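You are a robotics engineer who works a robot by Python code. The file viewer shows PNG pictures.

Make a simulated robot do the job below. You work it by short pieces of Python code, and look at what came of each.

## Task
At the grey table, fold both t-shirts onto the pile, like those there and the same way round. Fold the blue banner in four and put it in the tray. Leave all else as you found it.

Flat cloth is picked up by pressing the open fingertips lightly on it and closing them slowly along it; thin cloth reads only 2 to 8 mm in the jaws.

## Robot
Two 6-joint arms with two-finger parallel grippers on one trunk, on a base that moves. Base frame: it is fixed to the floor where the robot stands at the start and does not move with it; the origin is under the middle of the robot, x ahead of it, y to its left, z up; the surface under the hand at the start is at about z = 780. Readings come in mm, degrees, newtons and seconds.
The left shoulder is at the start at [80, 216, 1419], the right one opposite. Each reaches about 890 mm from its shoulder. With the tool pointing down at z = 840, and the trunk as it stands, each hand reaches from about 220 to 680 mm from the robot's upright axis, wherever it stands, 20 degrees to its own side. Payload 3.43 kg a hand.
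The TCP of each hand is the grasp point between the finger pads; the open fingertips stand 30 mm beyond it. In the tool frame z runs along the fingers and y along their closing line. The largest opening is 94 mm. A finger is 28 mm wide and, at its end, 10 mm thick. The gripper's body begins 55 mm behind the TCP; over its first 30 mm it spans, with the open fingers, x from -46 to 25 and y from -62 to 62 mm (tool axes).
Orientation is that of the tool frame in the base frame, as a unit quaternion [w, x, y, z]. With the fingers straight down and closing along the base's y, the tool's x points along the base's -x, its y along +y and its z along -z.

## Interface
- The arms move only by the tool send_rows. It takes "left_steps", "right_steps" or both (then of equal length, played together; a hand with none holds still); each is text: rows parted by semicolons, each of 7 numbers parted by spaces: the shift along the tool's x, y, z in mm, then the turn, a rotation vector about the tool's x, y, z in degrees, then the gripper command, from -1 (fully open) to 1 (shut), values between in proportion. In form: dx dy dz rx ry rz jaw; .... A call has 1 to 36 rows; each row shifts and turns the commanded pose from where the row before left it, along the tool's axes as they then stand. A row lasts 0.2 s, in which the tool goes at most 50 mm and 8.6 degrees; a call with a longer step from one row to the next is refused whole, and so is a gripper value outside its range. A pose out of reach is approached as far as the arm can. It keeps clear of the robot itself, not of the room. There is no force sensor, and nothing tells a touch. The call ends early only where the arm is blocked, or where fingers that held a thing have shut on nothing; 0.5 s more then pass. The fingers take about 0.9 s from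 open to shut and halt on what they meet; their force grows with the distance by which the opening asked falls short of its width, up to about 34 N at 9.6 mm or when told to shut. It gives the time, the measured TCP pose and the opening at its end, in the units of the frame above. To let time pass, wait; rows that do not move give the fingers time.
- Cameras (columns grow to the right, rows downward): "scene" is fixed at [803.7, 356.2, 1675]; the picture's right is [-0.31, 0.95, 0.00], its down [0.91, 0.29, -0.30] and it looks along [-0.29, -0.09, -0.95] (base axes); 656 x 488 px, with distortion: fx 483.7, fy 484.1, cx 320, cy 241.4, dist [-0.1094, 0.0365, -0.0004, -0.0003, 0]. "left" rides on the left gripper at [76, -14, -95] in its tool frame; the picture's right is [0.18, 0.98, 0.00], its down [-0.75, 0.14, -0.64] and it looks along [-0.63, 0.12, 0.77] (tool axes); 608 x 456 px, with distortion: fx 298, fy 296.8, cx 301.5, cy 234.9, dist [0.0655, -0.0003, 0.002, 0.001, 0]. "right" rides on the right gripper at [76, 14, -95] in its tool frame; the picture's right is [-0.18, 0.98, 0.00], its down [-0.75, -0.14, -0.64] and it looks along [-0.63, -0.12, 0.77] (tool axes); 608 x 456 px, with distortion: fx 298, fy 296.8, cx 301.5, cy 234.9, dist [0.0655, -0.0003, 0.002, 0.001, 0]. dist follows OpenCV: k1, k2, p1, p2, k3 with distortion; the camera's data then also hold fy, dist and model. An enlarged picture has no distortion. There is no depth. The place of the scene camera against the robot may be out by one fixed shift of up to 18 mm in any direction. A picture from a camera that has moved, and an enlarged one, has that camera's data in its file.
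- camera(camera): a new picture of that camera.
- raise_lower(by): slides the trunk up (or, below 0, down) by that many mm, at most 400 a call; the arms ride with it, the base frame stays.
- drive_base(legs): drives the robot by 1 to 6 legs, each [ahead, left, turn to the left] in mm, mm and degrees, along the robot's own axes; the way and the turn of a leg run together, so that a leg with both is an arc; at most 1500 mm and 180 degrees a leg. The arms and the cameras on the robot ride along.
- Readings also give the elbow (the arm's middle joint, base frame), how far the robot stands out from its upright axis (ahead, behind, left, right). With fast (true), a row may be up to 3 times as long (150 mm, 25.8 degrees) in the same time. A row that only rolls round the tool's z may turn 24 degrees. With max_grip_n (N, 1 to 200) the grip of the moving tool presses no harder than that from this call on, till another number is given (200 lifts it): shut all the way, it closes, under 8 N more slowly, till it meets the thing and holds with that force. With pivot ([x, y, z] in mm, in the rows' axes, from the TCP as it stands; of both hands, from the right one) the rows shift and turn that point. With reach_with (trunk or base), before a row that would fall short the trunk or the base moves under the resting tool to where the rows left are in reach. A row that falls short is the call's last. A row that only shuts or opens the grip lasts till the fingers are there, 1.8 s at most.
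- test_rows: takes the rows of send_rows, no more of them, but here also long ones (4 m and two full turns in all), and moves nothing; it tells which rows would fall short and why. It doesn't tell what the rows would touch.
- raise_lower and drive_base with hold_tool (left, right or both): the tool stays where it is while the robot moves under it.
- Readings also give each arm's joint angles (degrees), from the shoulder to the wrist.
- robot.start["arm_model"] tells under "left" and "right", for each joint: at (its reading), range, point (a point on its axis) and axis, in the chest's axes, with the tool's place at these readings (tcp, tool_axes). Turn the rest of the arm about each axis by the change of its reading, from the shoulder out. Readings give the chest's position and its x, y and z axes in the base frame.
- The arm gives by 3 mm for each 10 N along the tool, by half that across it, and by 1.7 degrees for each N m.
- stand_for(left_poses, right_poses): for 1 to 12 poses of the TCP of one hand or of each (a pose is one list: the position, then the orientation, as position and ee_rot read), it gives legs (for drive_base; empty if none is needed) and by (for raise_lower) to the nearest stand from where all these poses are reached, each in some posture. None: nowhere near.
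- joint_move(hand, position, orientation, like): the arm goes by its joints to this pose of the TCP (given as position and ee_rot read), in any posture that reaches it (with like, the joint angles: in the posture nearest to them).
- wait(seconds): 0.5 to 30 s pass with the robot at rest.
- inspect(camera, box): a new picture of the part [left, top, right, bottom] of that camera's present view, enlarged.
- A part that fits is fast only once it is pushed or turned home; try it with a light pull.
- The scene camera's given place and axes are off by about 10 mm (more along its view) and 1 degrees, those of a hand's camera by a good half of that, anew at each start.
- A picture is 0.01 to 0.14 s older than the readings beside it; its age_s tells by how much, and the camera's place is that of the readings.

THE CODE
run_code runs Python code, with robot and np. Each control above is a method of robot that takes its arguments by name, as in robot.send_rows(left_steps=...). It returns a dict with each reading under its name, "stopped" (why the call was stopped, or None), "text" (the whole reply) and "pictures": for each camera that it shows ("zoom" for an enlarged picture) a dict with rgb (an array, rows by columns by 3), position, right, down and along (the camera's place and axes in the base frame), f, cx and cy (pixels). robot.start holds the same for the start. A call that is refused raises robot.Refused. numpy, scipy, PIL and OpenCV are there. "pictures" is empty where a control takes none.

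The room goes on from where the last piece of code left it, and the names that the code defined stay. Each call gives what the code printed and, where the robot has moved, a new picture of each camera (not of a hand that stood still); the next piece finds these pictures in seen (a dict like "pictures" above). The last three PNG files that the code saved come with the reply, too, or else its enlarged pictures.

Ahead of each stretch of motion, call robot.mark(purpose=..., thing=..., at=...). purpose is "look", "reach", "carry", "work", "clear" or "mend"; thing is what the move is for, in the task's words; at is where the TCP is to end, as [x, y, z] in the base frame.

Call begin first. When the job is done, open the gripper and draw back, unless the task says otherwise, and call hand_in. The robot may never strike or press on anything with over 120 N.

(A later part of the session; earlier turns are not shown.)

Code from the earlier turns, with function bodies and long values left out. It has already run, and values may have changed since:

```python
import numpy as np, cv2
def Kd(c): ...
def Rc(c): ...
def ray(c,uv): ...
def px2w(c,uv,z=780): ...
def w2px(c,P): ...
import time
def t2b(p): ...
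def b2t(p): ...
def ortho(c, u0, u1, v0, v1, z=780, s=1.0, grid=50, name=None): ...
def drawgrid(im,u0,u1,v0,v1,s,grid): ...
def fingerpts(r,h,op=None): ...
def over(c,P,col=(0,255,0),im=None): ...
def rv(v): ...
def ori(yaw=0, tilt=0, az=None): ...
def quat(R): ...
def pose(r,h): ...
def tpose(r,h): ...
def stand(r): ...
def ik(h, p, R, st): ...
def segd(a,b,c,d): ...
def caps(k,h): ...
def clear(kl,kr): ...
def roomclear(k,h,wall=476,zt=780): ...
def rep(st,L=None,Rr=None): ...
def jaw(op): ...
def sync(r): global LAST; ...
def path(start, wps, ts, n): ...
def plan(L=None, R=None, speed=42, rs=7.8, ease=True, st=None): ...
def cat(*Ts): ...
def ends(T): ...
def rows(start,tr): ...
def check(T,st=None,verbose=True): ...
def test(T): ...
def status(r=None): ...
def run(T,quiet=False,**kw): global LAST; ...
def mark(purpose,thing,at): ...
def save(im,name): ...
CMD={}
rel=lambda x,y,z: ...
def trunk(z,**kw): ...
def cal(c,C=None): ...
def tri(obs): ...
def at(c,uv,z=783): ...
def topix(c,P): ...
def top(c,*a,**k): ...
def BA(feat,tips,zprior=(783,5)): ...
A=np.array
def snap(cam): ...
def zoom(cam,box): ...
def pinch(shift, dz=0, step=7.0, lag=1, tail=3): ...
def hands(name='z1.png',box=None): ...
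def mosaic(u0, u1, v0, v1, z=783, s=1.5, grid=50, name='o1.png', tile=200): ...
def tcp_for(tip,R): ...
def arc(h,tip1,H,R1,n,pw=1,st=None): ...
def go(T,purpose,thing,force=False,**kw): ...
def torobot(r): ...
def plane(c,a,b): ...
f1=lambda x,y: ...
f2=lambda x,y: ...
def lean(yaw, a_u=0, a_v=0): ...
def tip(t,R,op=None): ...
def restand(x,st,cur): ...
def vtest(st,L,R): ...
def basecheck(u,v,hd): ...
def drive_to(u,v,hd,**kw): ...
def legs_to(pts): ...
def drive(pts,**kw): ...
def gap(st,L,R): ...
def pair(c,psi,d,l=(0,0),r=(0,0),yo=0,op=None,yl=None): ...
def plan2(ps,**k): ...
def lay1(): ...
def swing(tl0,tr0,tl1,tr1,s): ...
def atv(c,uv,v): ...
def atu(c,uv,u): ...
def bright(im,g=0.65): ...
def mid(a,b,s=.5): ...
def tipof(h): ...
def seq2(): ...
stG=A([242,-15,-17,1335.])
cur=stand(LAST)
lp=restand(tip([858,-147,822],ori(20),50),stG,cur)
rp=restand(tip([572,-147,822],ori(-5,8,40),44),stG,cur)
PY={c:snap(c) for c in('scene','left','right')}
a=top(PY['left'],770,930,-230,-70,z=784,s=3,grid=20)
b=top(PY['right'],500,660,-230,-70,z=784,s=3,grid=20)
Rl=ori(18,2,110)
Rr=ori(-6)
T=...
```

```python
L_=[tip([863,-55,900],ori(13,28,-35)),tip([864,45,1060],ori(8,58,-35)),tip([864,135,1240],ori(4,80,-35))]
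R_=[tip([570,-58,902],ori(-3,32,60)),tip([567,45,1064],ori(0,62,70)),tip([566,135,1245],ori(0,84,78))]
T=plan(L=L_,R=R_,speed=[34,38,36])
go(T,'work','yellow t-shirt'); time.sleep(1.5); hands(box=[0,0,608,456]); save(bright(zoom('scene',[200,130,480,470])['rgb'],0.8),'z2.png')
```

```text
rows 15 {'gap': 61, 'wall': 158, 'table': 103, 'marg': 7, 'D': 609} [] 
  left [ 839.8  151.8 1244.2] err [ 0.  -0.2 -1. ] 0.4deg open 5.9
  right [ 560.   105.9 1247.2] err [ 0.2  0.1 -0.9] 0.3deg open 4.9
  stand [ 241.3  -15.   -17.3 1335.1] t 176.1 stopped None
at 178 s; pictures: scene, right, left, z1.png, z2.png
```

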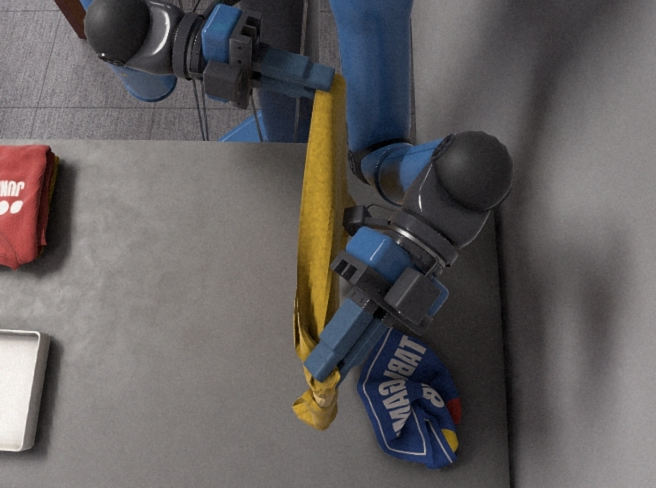

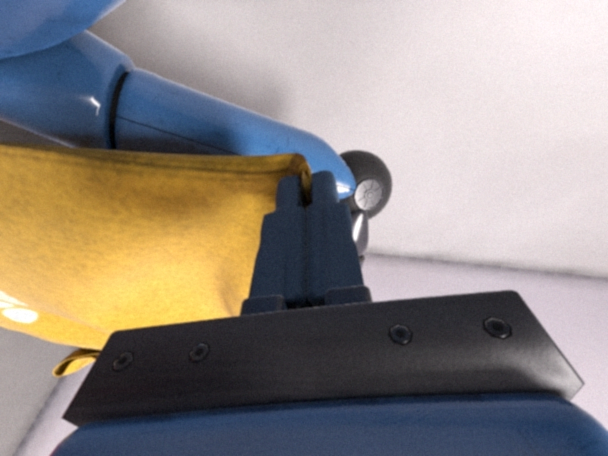

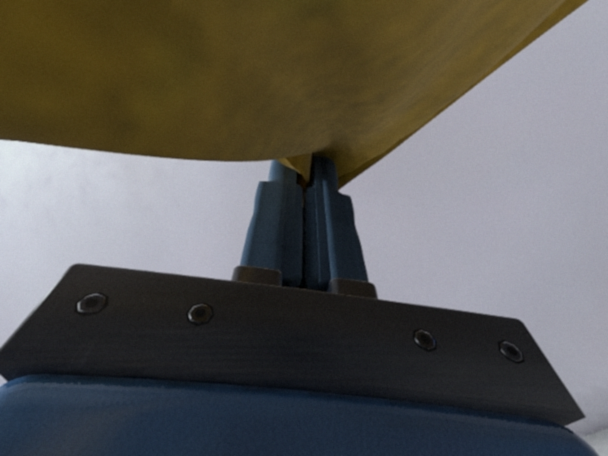

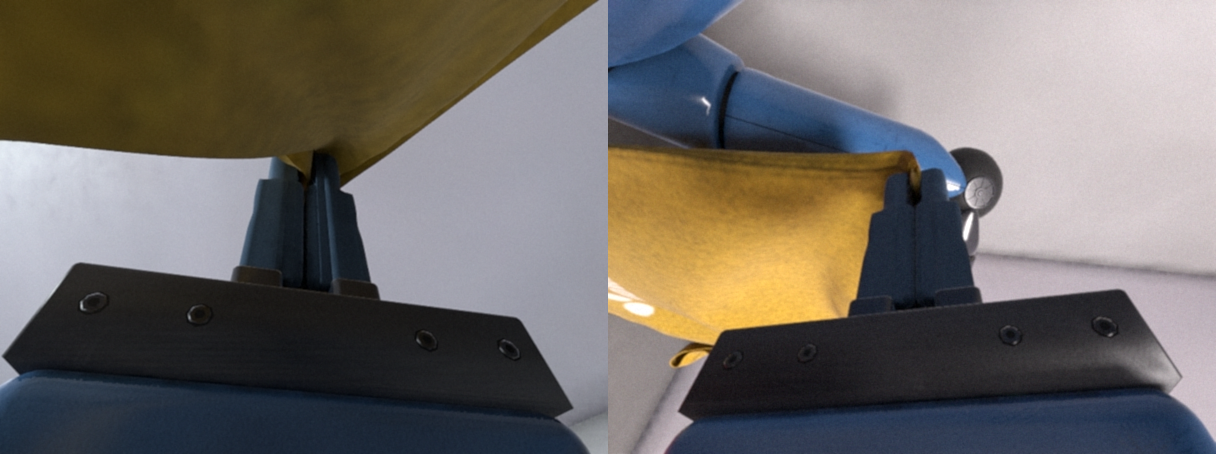

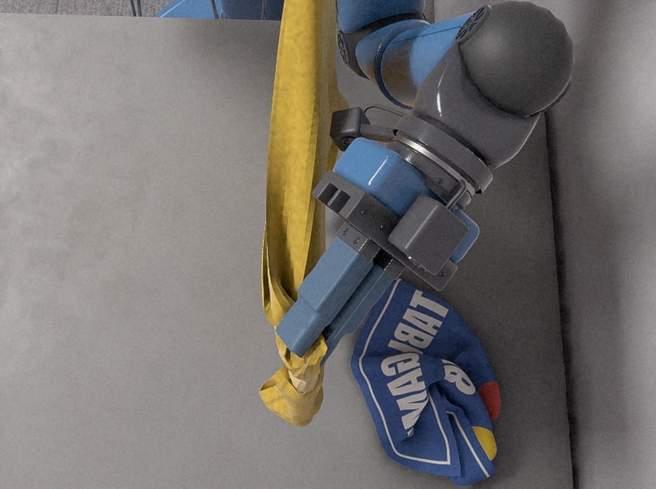

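```python
L_=[tip([864,112,1190],ori(4,76,-35)),tip([864,20,1108],ori(4,65,-36)),tip([864,-135,958],ori(3,50,-40)),tip([864,-235,858],ori(2,43,-42)),tip([864,-292,800],ori(2,40,-42))]
R_=[tip([566,112,1195],ori(0,78,76)),tip([566,20,1112],ori(0,65,68)),tip([566,-135,960],ori(0,42,55)),tip([566,-238,858],ori(0,29,55)),tip([566,-296,800],ori(0,24,60))]
T=plan(L=L_,R=R_,speed=[24,30,34,30,18])
go(T,'work','yellow t-shirt'); mosaic(420,1030,-360,230,s=1.6);
```

```text
rows 22 {'gap': 74, 'wall': 167, 'table': 56, 'marg': 1, 'D': 626} [] 
  left [ 850.8 -279.7  821.4] err [ 1.1 -0.6 -1.6] 0.1deg open 4.2
  right [ 560.4 -306.9  827.1] err [ 0.5 -0.4 -0.3] 0.3deg open 4.5
  stand [ 241.5  -15.1  -17.3 1335.2] t 184.2 stopped None
at 184 s; pictures: scene, right, left, o1.png
```

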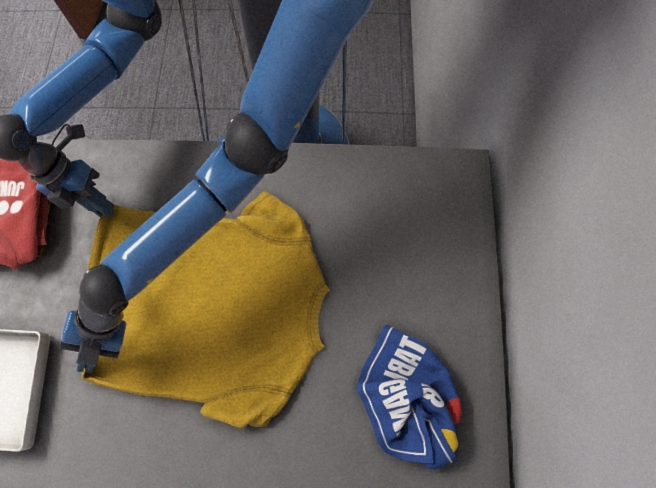

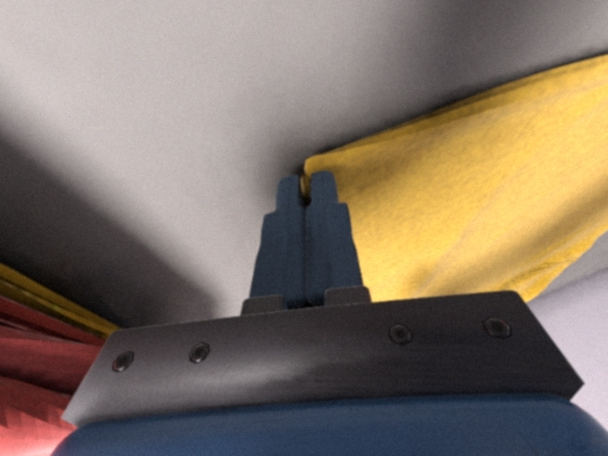

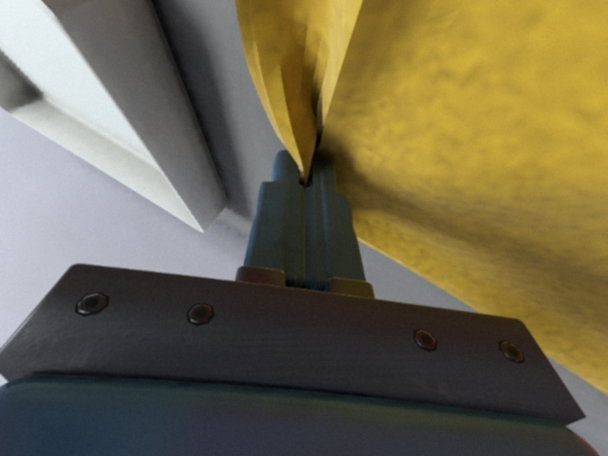

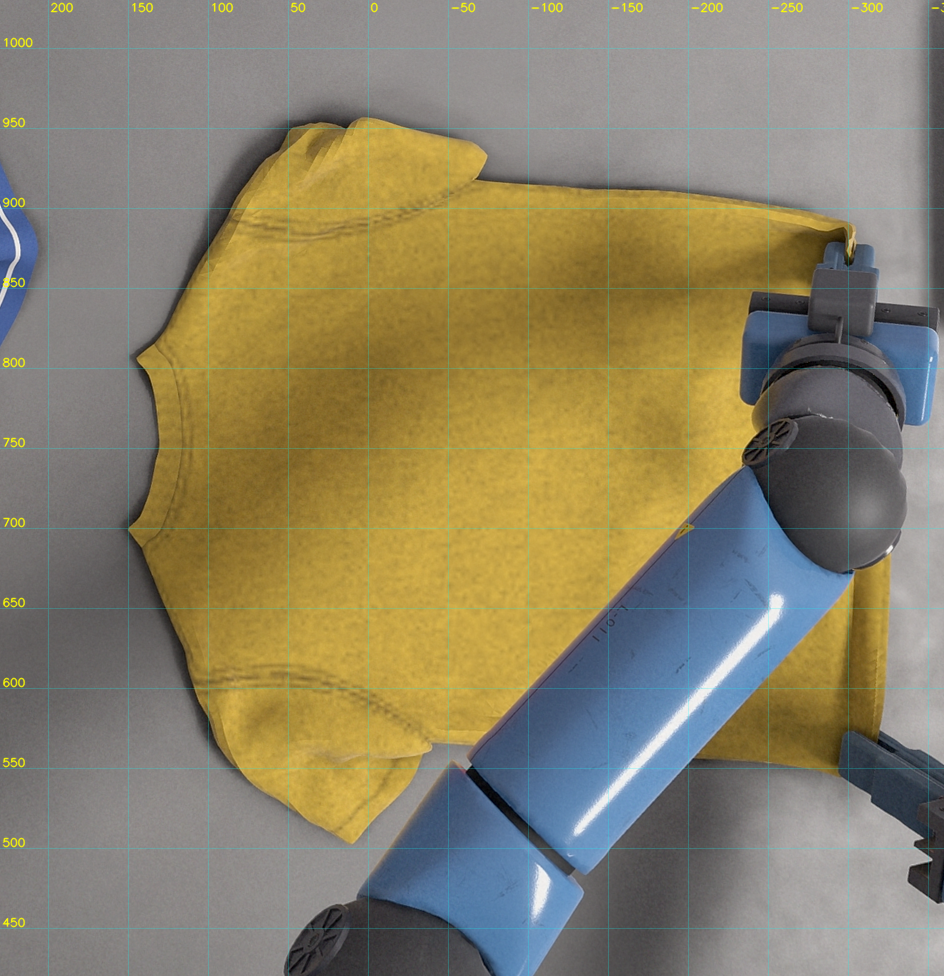

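```python
stF=A([270,-135,0,1335.2]); cur=stand(LAST)
Rl2=ori(2,30,-42); Rr2=ori(0,10,60)
lp=restand(tip([930,5,850],ori(-90),50),stF,cur); rp=restand(tip([872,-312,850],ori(-90),46),stF,cur); print(lp[0],rp[0])
T1=plan(L=[tip([864,-294,796],ori(2,36,-42),0),tip([864,-305,797],Rl2,24),tip([864,-340,797],Rl2,26),tip([868,-335,850],Rl2,36)],
        R=[tip([566,-298,790],CMD['right'][1],0),tip([566,-309,789],Rr2,24),tip([566,-345,789],Rr2,26),tip([572,-345,850],ori(-10,14,40),36)],speed=[6,5,12,25],rs=5)
T2=plan(L=[tip([900,-180,875],ori(-45,14,-30),46),lp],R=[tip([680,-390,885],ori(-55,10,10),44),rp],speed=40,st=ends(T1))
T=cat(T1,T2); go(T,'clear','yellow t-shirt')
mark('reach','yellow t-shirt',[930,5,880]); drive([[250,-75,-8.5],stF[:3]])
PY={c:snap(c) for c in('scene','left','right')}
mosaic(420,1030,-360,230,s=1.6)
a=top(PY['left'],850,1010,-80,80,z=786,s=3,grid=20); b=top(PY['right'],800,960,-390,-230,z=783,s=3,grid=20); save(bright(np.hstack([a,b]),0.9),'o2.png')
```

```text
[913.24726872 -77.90159885 880.        ] [ 763.50139993 -363.2595754   880.        ]
rows 25 {'gap': 120, 'wall': 254, 'table': 57, 'marg': 3, 'D': 671} [] 
  left [914.4 -78.2 878.6] err [ 1.1 -0.3 -1.4] 0.3deg open 50.8
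  right [ 764.  -362.8  879.1] err [ 0.5  0.5 -0.9] 0.5deg open 46.5
  stand [ 241.5  -14.8  -17.3 1335.2] t 190.2 stopped None
{'stay': 5, 'leg': 145, 'wall': 216}
  left [931.8   1.  878.3] err [0. 0. 0.] 0.0deg open 50.8
  right [ 873.1 -315.5  878.8] err [0. 0. 0.] 0.0deg open 46.5
  stand [ 270.9 -138.9   -0.  1335.1] t 192.5 stopped None
at 192 s; pictures: scene, right, left, o1.png, o2.png
```

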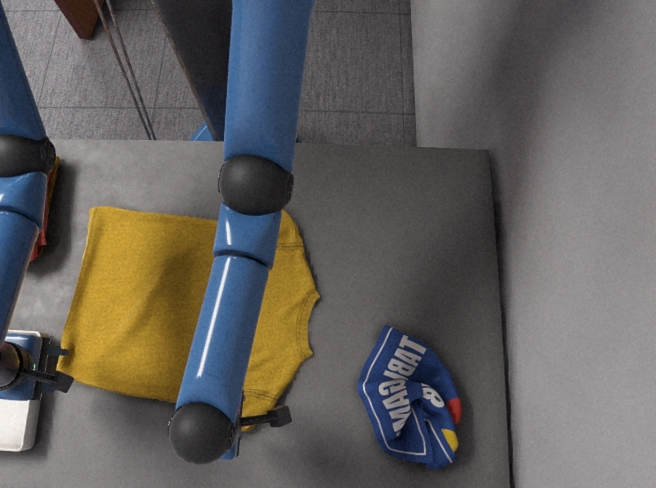

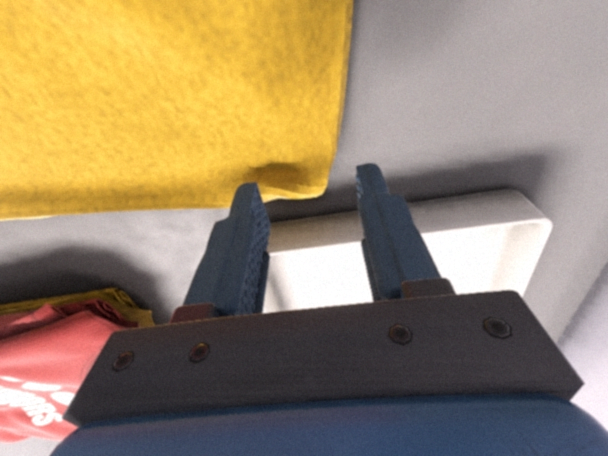

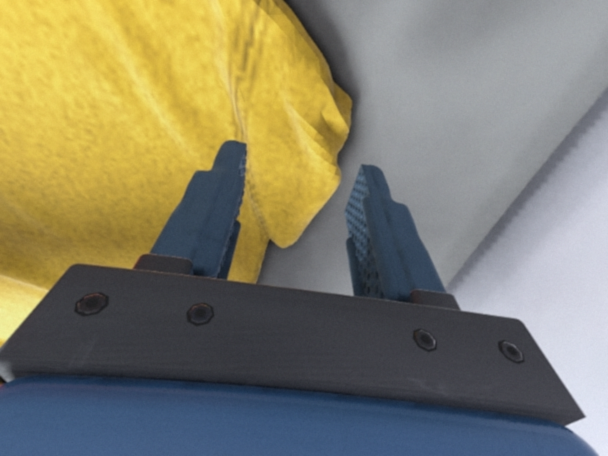

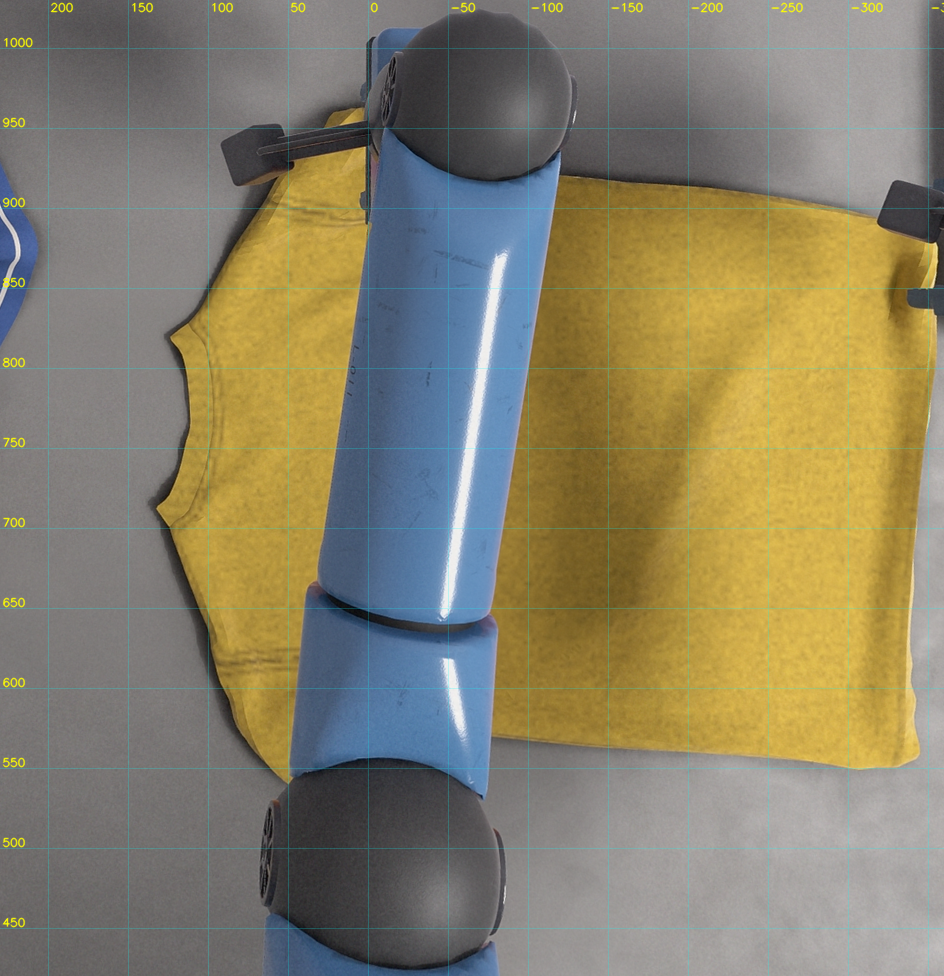

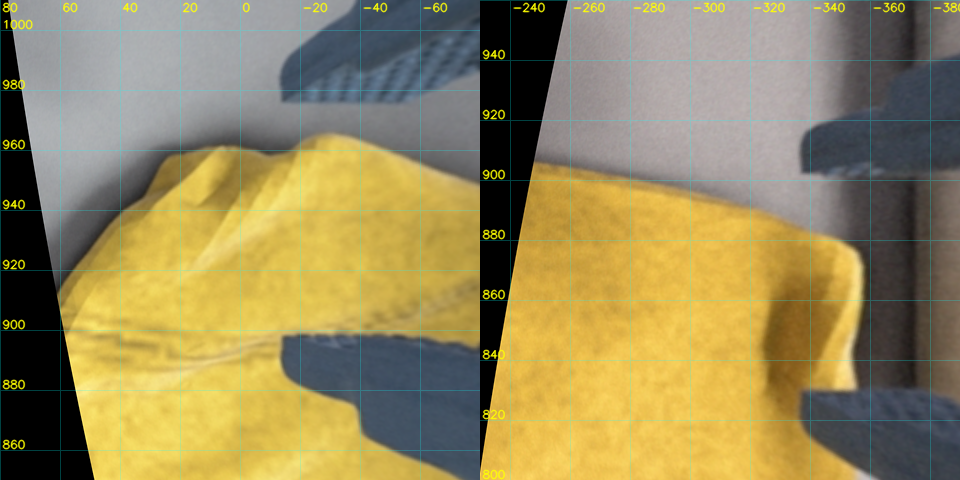

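```python
OY=ori(-95.3); nY=A([0.996,-0.092,0]); aY=A([0.092,0.996,0]); CY=A([765,128,0.])
def sY(p): return round(float((A(p)-CY)@nY),1),round(float((A(p)-CY)@aY),1)
T=plan(L=[tip([942,6,808],OY,50),tip([942,6,780.5],OY,50)],R=[tip([867,-331,808],OY,47),tip([867,-332,780],OY,47)],speed=[20,9])
go(T,'reach','yellow t-shirt')
mark('work','yellow t-shirt',[920,8,810])
r=run(pinch(dict(left=-23*nY,right=-21*nY),lag=-0.5)); hands(); mosaic(420,1030,-380,200,s=1.5,name='o2.png'); print(sY(tipof('left')),sY(tipof('right')))
```

```text
rows 6 {'gap': 184, 'wall': 344, 'table': 83, 'marg': 12, 'D': 676} [] 
  left [940.9   7.5 812.4] err [-1.1  1.5  1.9] 0.3deg open 50.7
  right [ 866.1 -330.5  812.6] err [-0.9  1.5  2.6] 0.2deg open 46.5
  stand [ 269.  -136.9    0.  1335.3] t 194.2 stopped None
  left [918.4   9.7 812.7] err [-0.7  1.6  2.2] 0.5deg open 6.4
  right [ 846.1 -328.9  812.8] err [-0.   1.1  2.8] 0.3deg open 4.3
  stand [ 269.1 -136.8    0.  1335.2] t 196.5 stopped None
(164.5, -105.2) (122.9, -448.8)
at 197 s; pictures: scene, right, left, z1.png, o2.png
```

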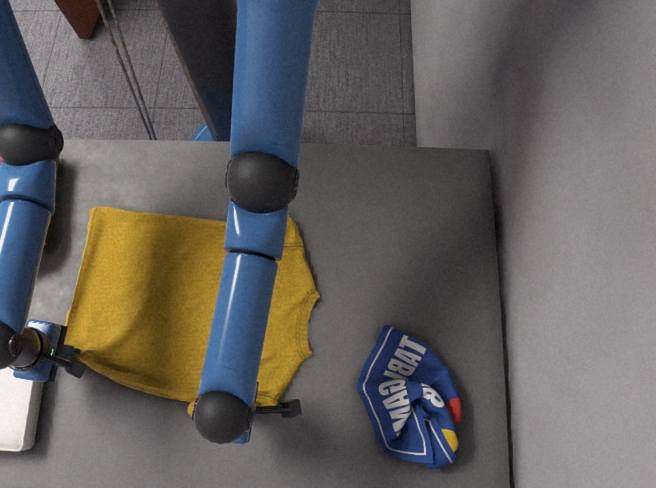

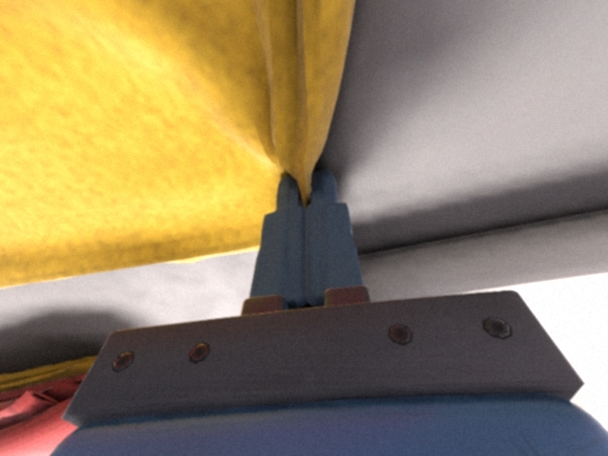

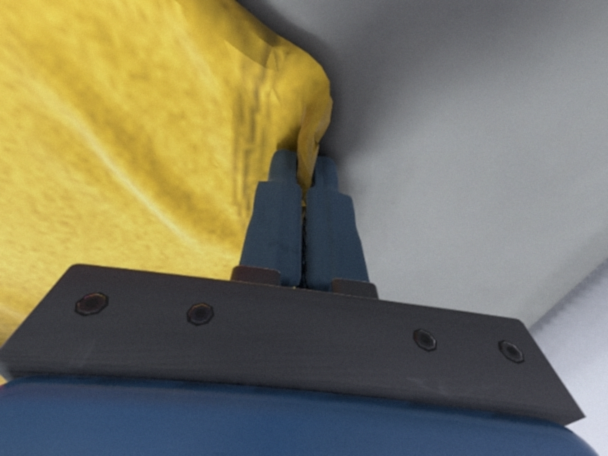

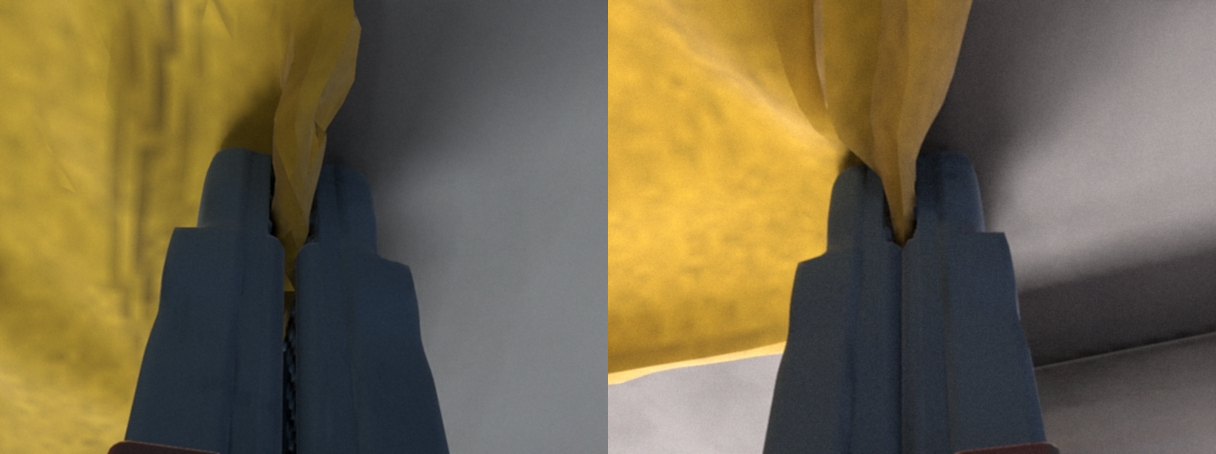

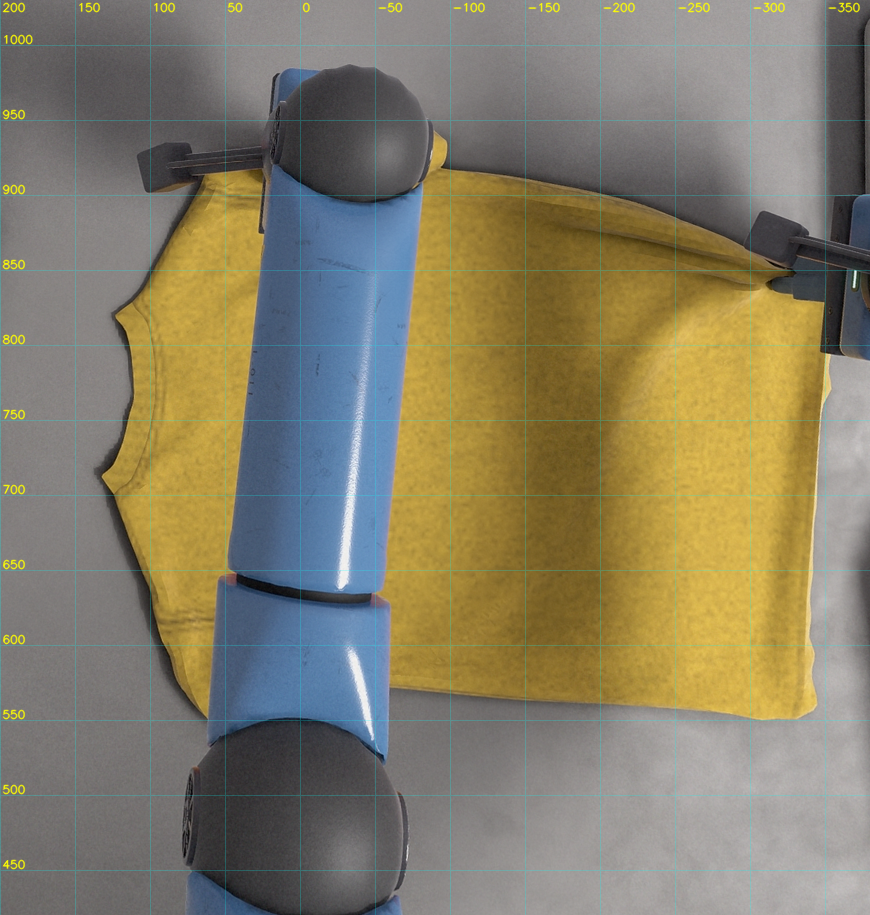

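```python
def PYf(s,a,z): p=CY+s*nY+a*aY; return A([p[0],p[1],z])
Rf=ori(-95.3,20,-5.3)
T=dict(left=arc('left',PYf(30,-106,795),58,Rf,13,pw=0.8),right=arc('right',PYf(70,-448,793),34,Rf,13,pw=1))
go(T,'work','yellow t-shirt'); mosaic(480,960,-380,200,s=1.7);
```

```text
rows 13 {'gap': 193, 'wall': 342, 'table': 74, 'marg': 15, 'D': 643} [] 
  left [774.1  21.1 823.1] err [-0.8  0.4 -0.1] 0.3deg open 6.2
  right [ 782.7 -323.3  821.9] err [-0.6  0.4  0.7] 0.3deg open 4.2
  stand [ 269.6 -136.9    0.  1335.2] t 200.4 stopped None
at 201 s; pictures: scene, right, left, o1.png
```

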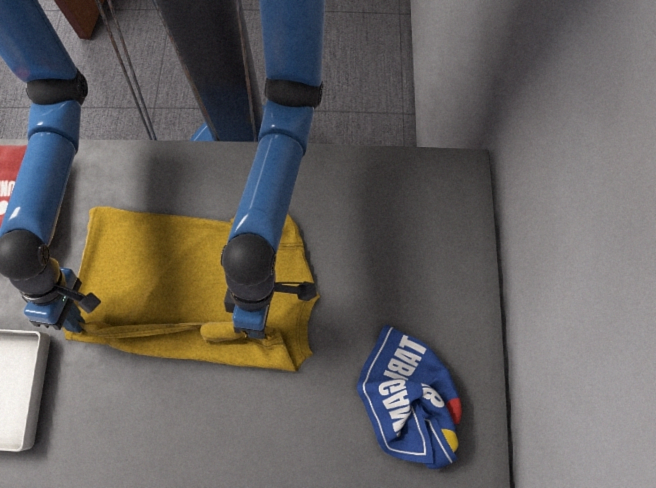

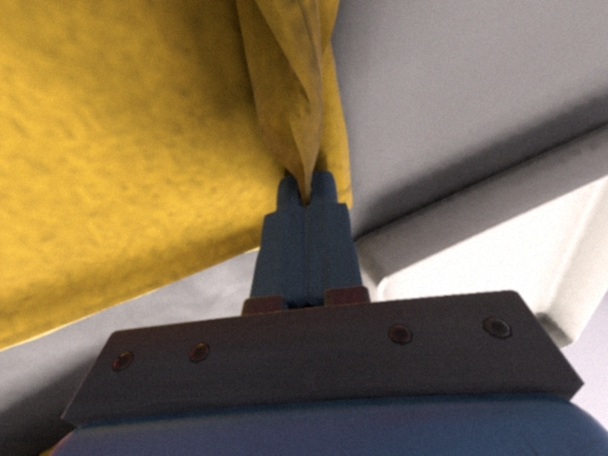

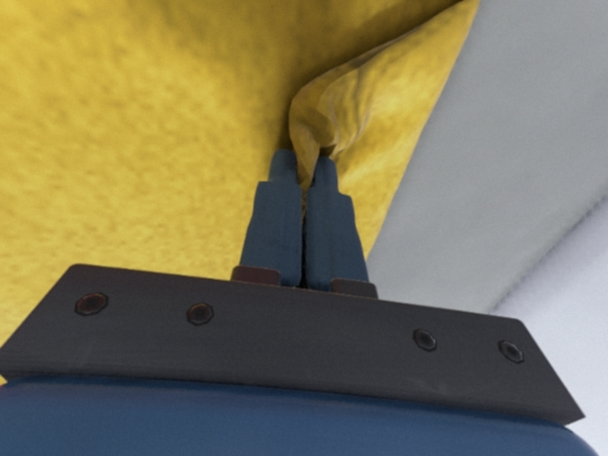

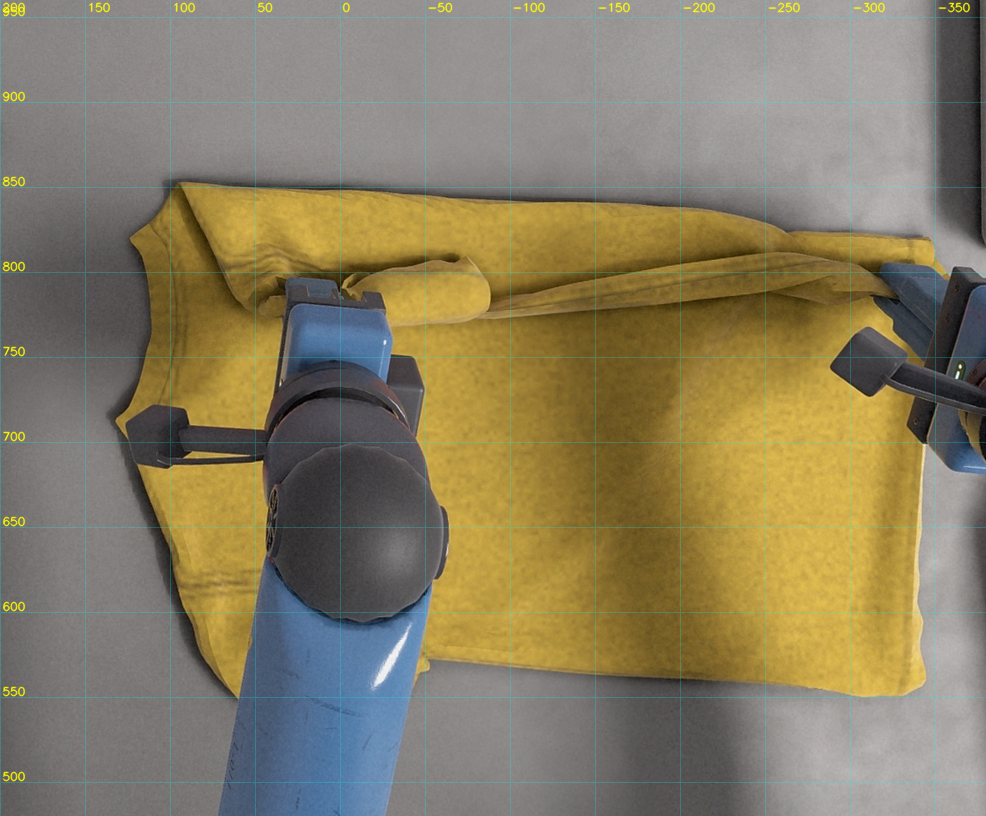

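```python
Rm=ori(-95.3,6,-5.3)
T1=plan(L=[tip(PYf(33,-106,794),Rf,0),tip(PYf(20,-106,796),Rm,26),tip(PYf(-40,-106,795),Rm,26),tip(PYf(-70,-108,825),Rm,36)],
        R=[tip(PYf(69,-448,792),Rf,0),tip(PYf(56,-448,793),Rm,24),tip(PYf(8,-448,792),Rm,26),tip(PYf(-22,-446,822),Rm,36)],speed=[6,6,13,22],rs=5)
go(T1,'clear','yellow t-shirt')
mark('reach','yellow t-shirt',[530,0,850]); trunk(1455,hold_tool='both')
mosaic(460,960,-380,200,s=1.7);
```

```text
rows 10 {'gap': 196, 'wall': 342, 'table': 76, 'marg': 8, 'D': 508} [] 
  left [681.5  28.  854.3] err [-0.7  0.8 -0.5] 0.3deg open 35.8
  right [ 698.3 -313.7  852.1] err [-0.6  0.2  0.3] 0.3deg open 36.1
  stand [ 270.1 -136.9    0.  1335.1] t 203.2 stopped None
  left [681.7  28.1 854.8] err [0. 0. 0.] 0.0deg open 35.8
  right [ 698.4 -313.   851.9] err [0. 0. 0.] 0.0deg open 36.1
  stand [ 269.5 -136.9    0.  1454.5] t 205.6 stopped None
at 206 s; pictures: scene, right, left, o1.png
```

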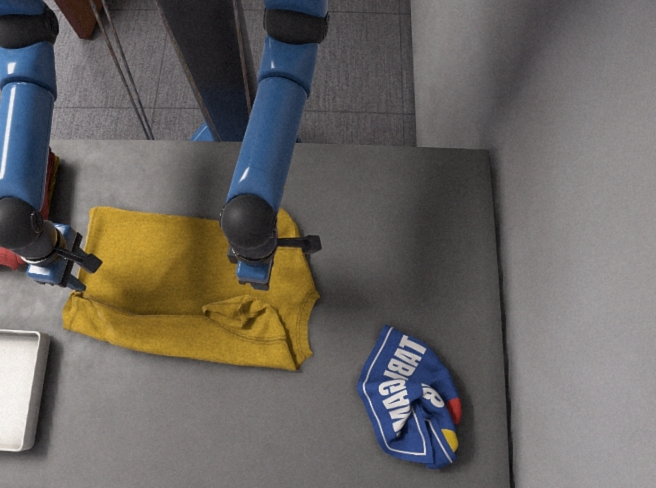

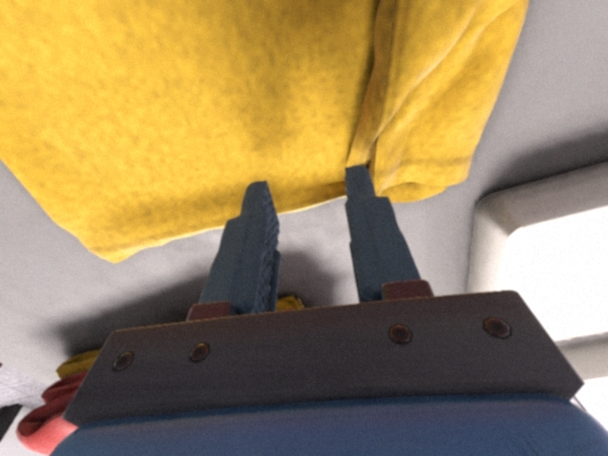

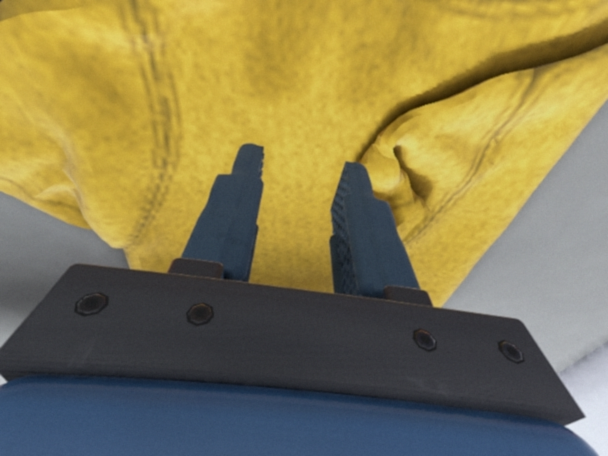

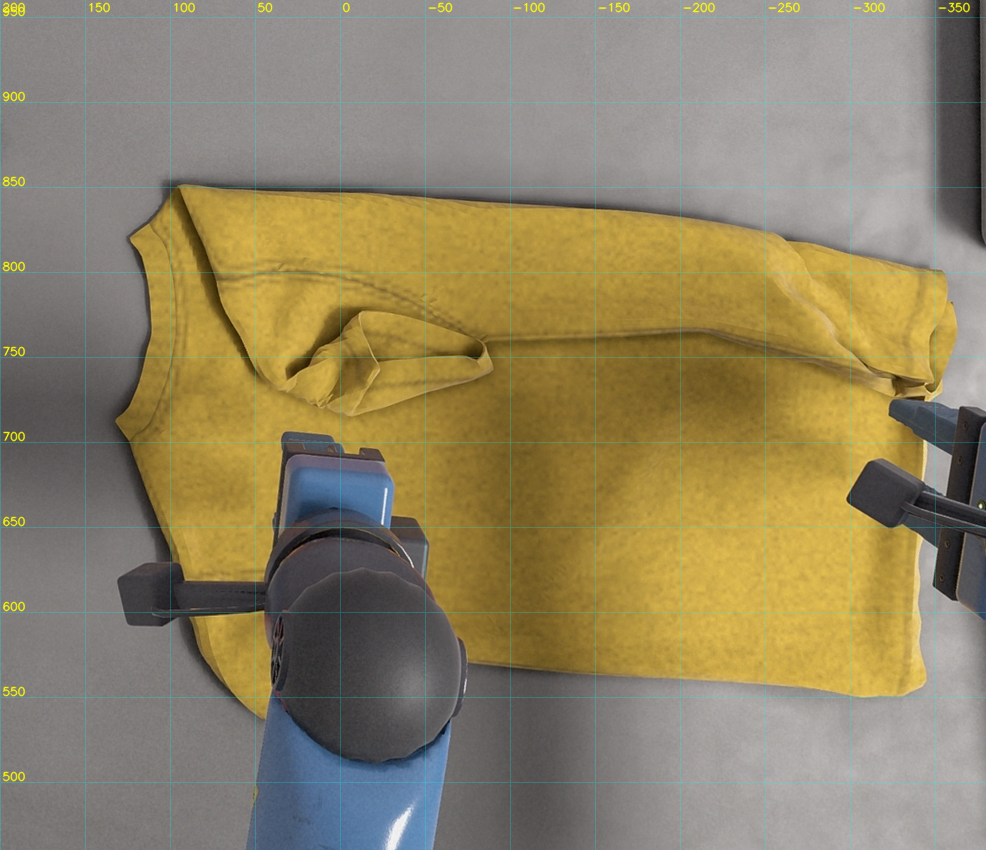

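```python
zs_=zoom('scene',[190,275,290,350]); zl_=zoom('left',[330,60,530,260]); save(bright(np.hstack([zs_['rgb'][:454],zl_['rgb']]),0.8),'z1.png')
zn=zoom('left',[0,0,300,290]); save(bright(zn['rgb'],0.9),'z2.png')
print(zs_['rgb'].shape,zl_['rgb'].shape)
```

```text
(489, 656, 3) (454, 608, 3)
at 206 s; pictures: z1.png, z2.png
```

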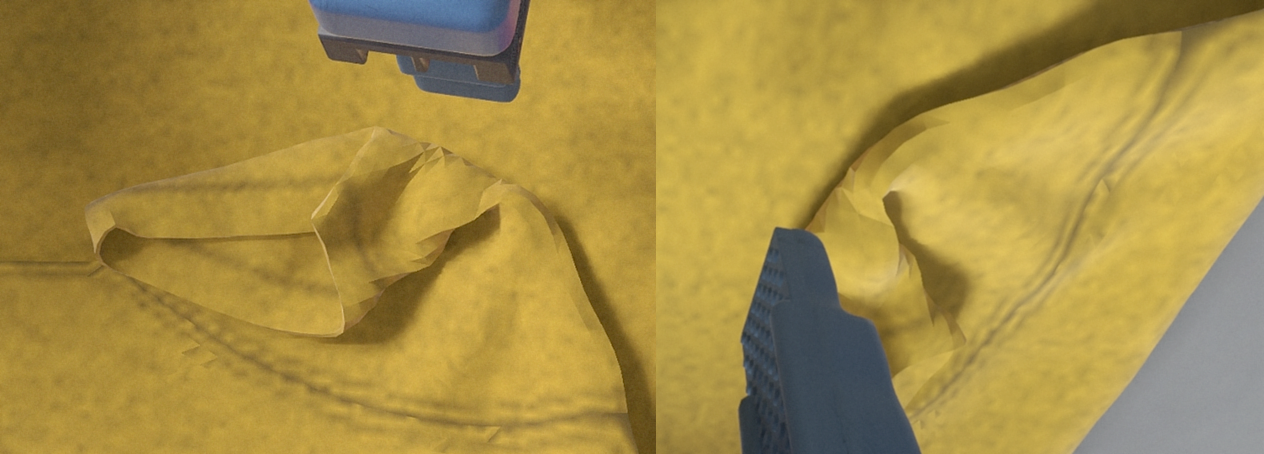

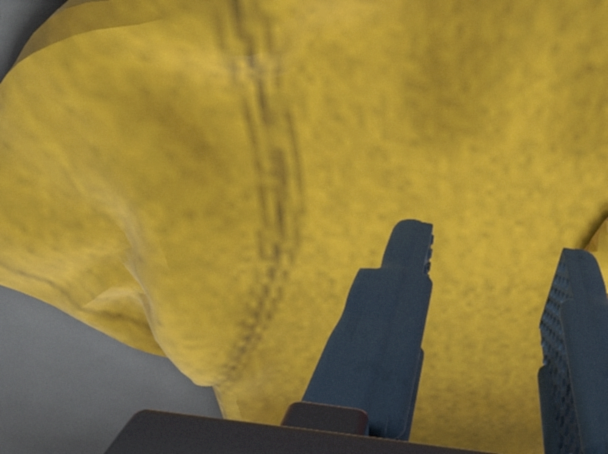

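```python
print(tri([(zs_,(342,335)),(zl_,(309,340))]))
print(tri([(zs_,(500,182)),(zl_,(230,192))]), tri([(zs_,(440,262)),(zl_,(243,270))]))
for uv in[(342,335),(315,220),(375,128),(440,262),(500,182),(90,205)]: print(uv,at(zs_,uv,797))
```

```text
(array([778.2,  -8.9, 796.1]), [[-0.3, -0.3], [0.0, -0.1]])
(array([734.9,  36.3, 804.7]), [[7.7, 4.8], [-7.7, 10.1]]) (array([753.9,  14.3, 792.6]), [[-8.8, -7.1], [8.7, -9.2]])
(342, 335) [778.3  -8.7 797. ]
(315, 220) [745.9 -19.5 797. ]
(375, 128) [718.4  -4.5 797. ]
(440, 262) [756.3  17.6 797. ]
(500, 182) [732.5  33.  797. ]
(90, 205) [744.5 -84.8 797. ]
at 206 s; pictures: none, as the robot has not moved
```

```python
Oc=ori(-113); dC=A([-0.92,0.39,0])
T=plan(L=[tip([745,5,828],ori(-108),36),tip([767,-4,812],Oc,36),tip([767,-4,790],Oc,36)],R=[tip([630,-316,825],OY,42),tip([595,-318,822],OY,46),tip([574,-320,816],OY,46)],speed=[28,18,9])
go(T,'reach','yellow t-shirt')
mark('work','yellow t-shirt',[700,24,825])
T1=pinch(dict(left=12*dC),lag=-0.5,tail=2); r=run(T1)
T=dict(left=arc('left',[702,22,797],20,ori(-113,15,-23),8)); go(T,'work','yellow t-shirt')
zs_=zoom('scene',[170,240,330,360]); zl_=zoom('left',[150,40,500,300]); save(bright(np.hstack([zs_['rgb'][:454],zl_['rgb']]),0.8),'z1.png')
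```

```text
rows 7 {'gap': 185, 'wall': 342, 'table': 93, 'marg': 24, 'D': 605} [] 
  left [767.1  -4.8 819.8] err [ 0.1 -0.8 -0.2] 0.2deg open 35.8
  right [ 574.  -320.1  846.9] err [ 0.  -0.1  0.9] 0.4deg open 46.1
  stand [ 269.4 -137.1    0.  1454.5] t 207.5 stopped None
  left [755.9   0.1 820.1] err [-0.1 -0.6  0.1] 0.3deg open 3.2
  right [ 573.9 -320.   846.9] err [-0.1  0.   0.9] 0.5deg open 46.1
  stand [ 269.4 -137.     0.  1454.5] t 209.1 stopped None
rows 8 {'gap': 215, 'wall': 341, 'table': 84, 'marg': 32, 'D': 586} [] 
  left [693.7  24.5 826. ] err [-1.2 -0.5  0. ] 0.2deg open 3.2
  right [ 573.9 -320.   847. ] err [-0.1  0.   1. ] 0.5deg open 46.1
  stand [ 269.4 -136.9    0.  1454.5] t 211.1 stopped None
at 211 s; pictures: scene, right, left, z1.png
```

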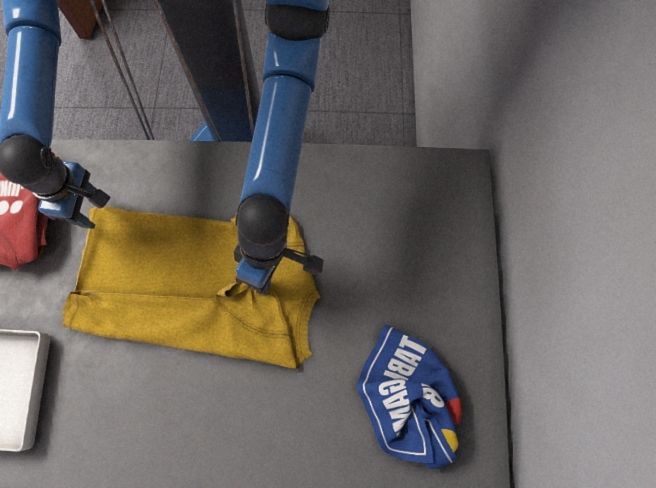

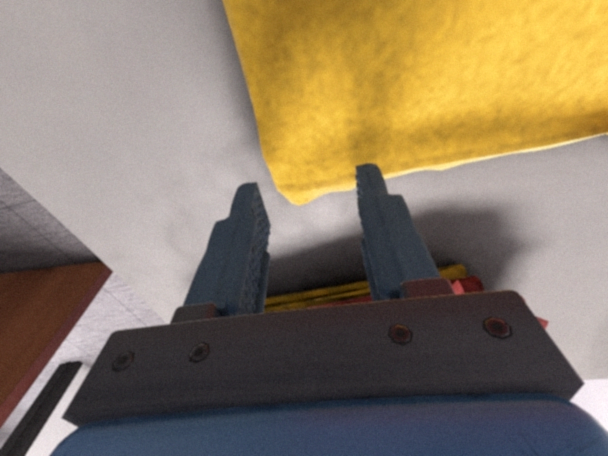

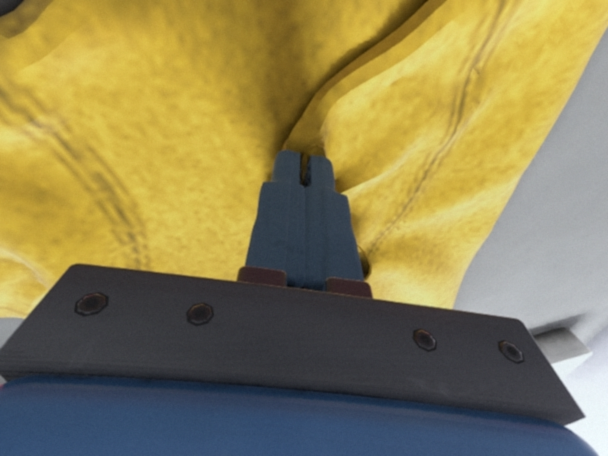

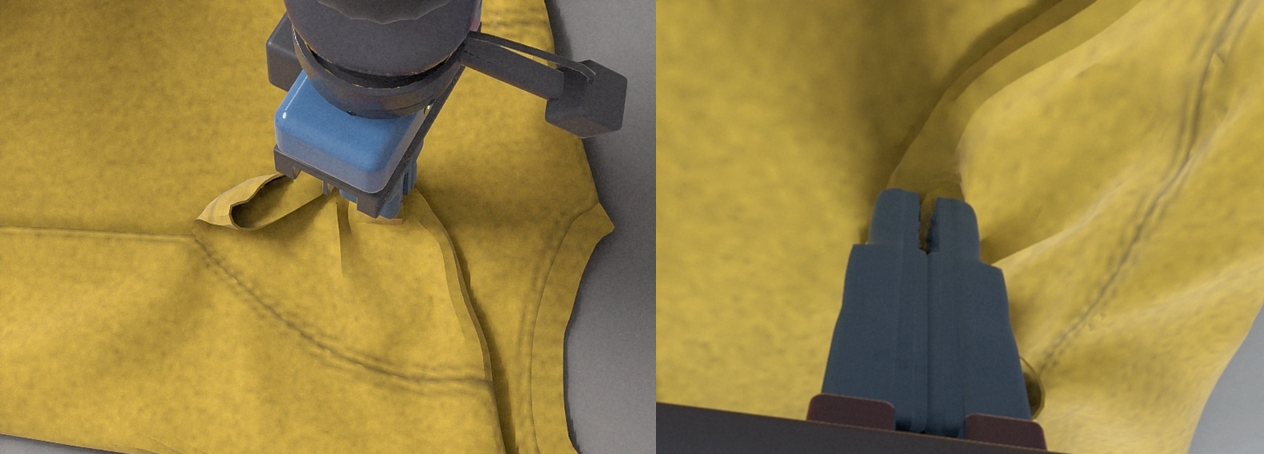

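```python
Oc2=ori(-110,5,-23)
T=plan(L=[tip([704,21,793],CMD['left'][1],0),tip([693,24,794],Oc2,22),tip([662,30,793],Oc2,24),tip([625,22,828],ori(-103),38),tip([530,-3,838],OY,50)],speed=[6,6,12,24,34],rs=6)
go(T,'reach','yellow t-shirt')
PY={c:snap(c) for c in('scene','left','right')}
mosaic(460,960,-380,200,s=1.7)
a=top(PY['left'],470,630,-80,80,z=786,s=3,grid=20); b=top(PY['right'],500,660,-390,-230,z=783,s=3,grid=20); save(bright(np.hstack([a,b]),0.9),'o2.png')
```

```text
rows 11 {'gap': 179, 'wall': 293, 'table': 82, 'marg': 23, 'D': 537} [] 
  left [529.3  -2.6 867.9] err [-0.7  0.4 -0.1] 0.2deg open 50.1
  right [ 573.4 -319.8  847.2] err [-0.6  0.2  1.2] 0.4deg open 46.1
  stand [ 268.6 -136.5    0.  1454.5] t 215.3 stopped None
at 215 s; pictures: scene, left, o1.png, o2.png
```

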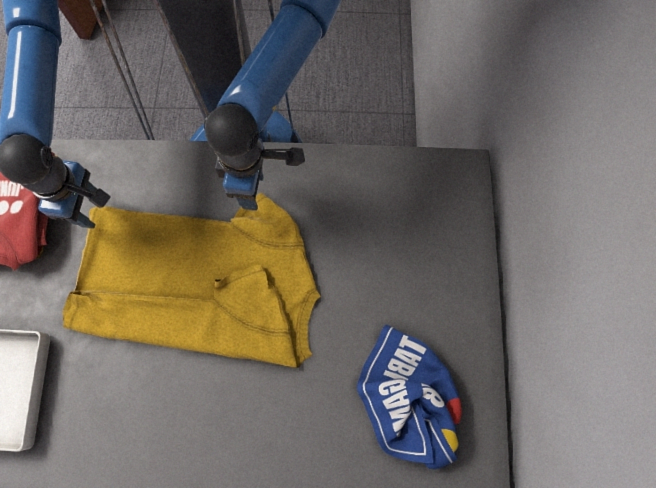

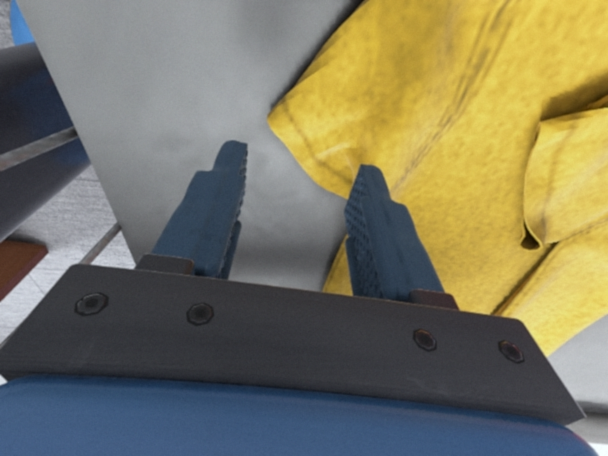

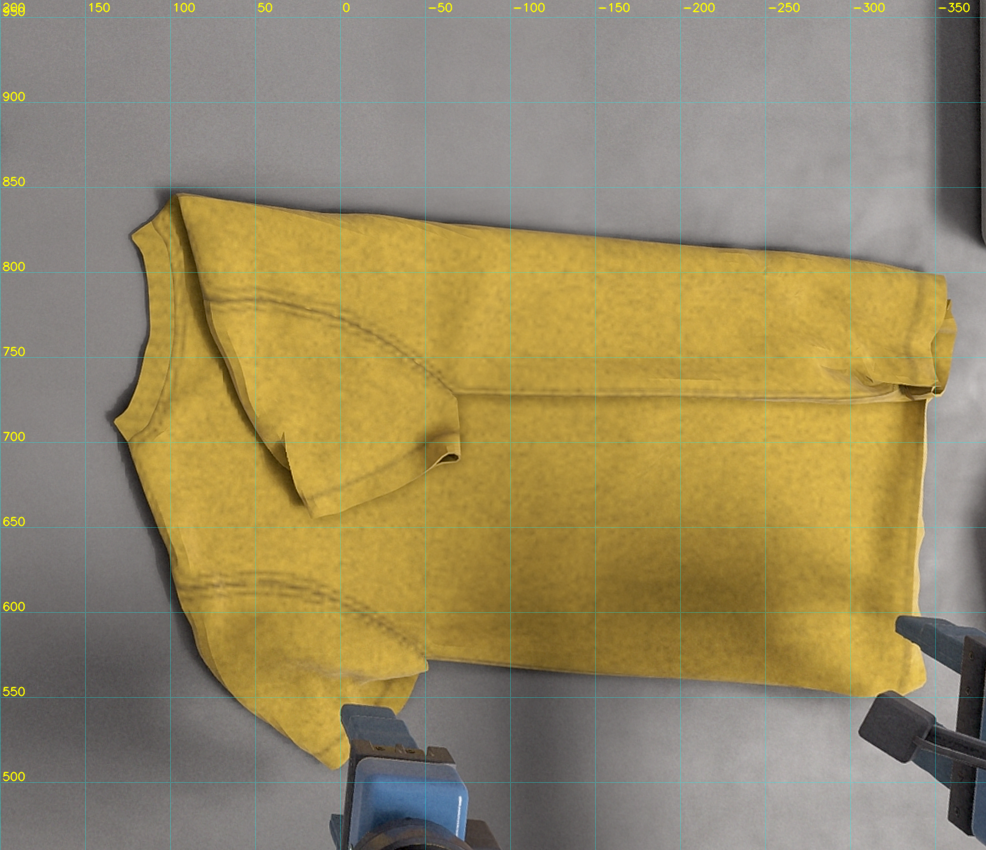

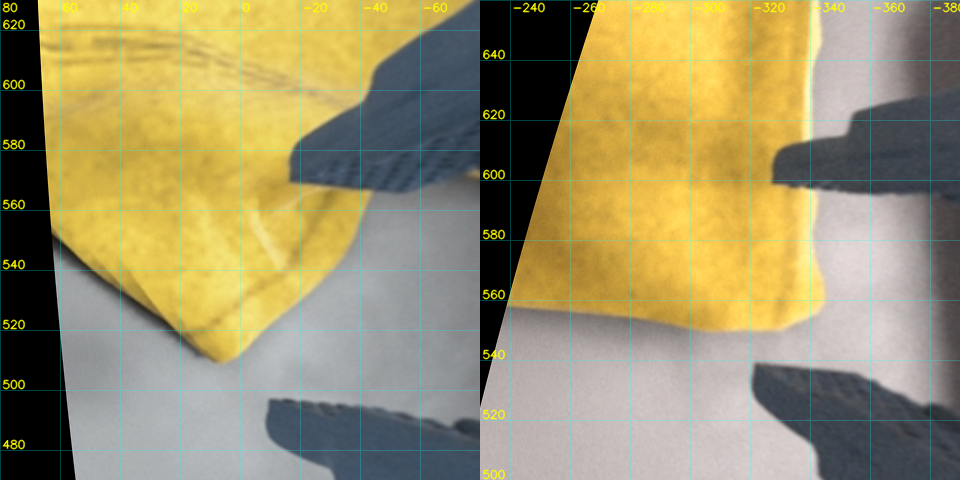

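```python
T=plan(L=[tip([529,7,805],OY,49),tip([529,8,780],OY,49)],R=[tip([568,-324,800],OY,42),tip([567,-325,780],OY,42)],speed=[16,8])
go(T,'reach','yellow t-shirt')
mark('work','yellow t-shirt',[552,6,810])
r=run(pinch(dict(left=22*nY,right=19*nY),lag=-0.5)); print(sY(tipof('left')),sY(tipof('right')))
assert min(r['left_opening'],r['right_opening'])>2
Rn=ori(-95.3,18,174.7)
T=dict(left=arc('left',PYf(6,-124,798),80,Rn,15,pw=3),right=arc('right',PYf(-79,-471+0,793)*[1,0,1]+[0,tipof('right')[1]-5.5,0],34,Rn,15,pw=2))
print(sY(T['right'][-1][0]+30*Rn[:,2]))
go(T,'work','yellow t-shirt'); mosaic(520,900,-380,200,s=1.7);
```

```text
rows 6 {'gap': 186, 'wall': 296, 'table': 83, 'marg': 28, 'D': 492} [] 
  left [529.2   7.1 812.8] err [ 0.2 -0.9  2.8] 0.4deg open 50.1
  right [ 566.4 -324.2  813.3] err [-0.6  0.8  3.3] 0.3deg open 43.3
  stand [ 267.4 -136.9    0.  1454.8] t 216.9 stopped None
  left [549.9   5.5 812.9] err [-1.  -0.5  2.9] 0.4deg open 4.9
  right [ 584.  -326.4  813.2] err [-1.9  0.3  3.2] 0.2deg open 4.2
  stand [ 267.6 -136.9    0.  1454.5] t 218.9 stopped None
(-202.0, -141.2) (-136.5, -469.4)
(-79.2, -469.6)
rows 15 {'gap': 187, 'wall': 312, 'table': 76, 'marg': 12, 'D': 655} [] 
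  left [768.7   2.3 826.4] err [-0.1 -0.8 -0.1] 0.1deg open 3.2
  right [ 652.  -333.2  822.5] err [-0.2 -0.1  1. ] 0.2deg open 4.2
  stand [ 269.4 -136.8    0.  1454.5] t 222.5 stopped None
at 223 s; pictures: scene, right, left, o1.png
```

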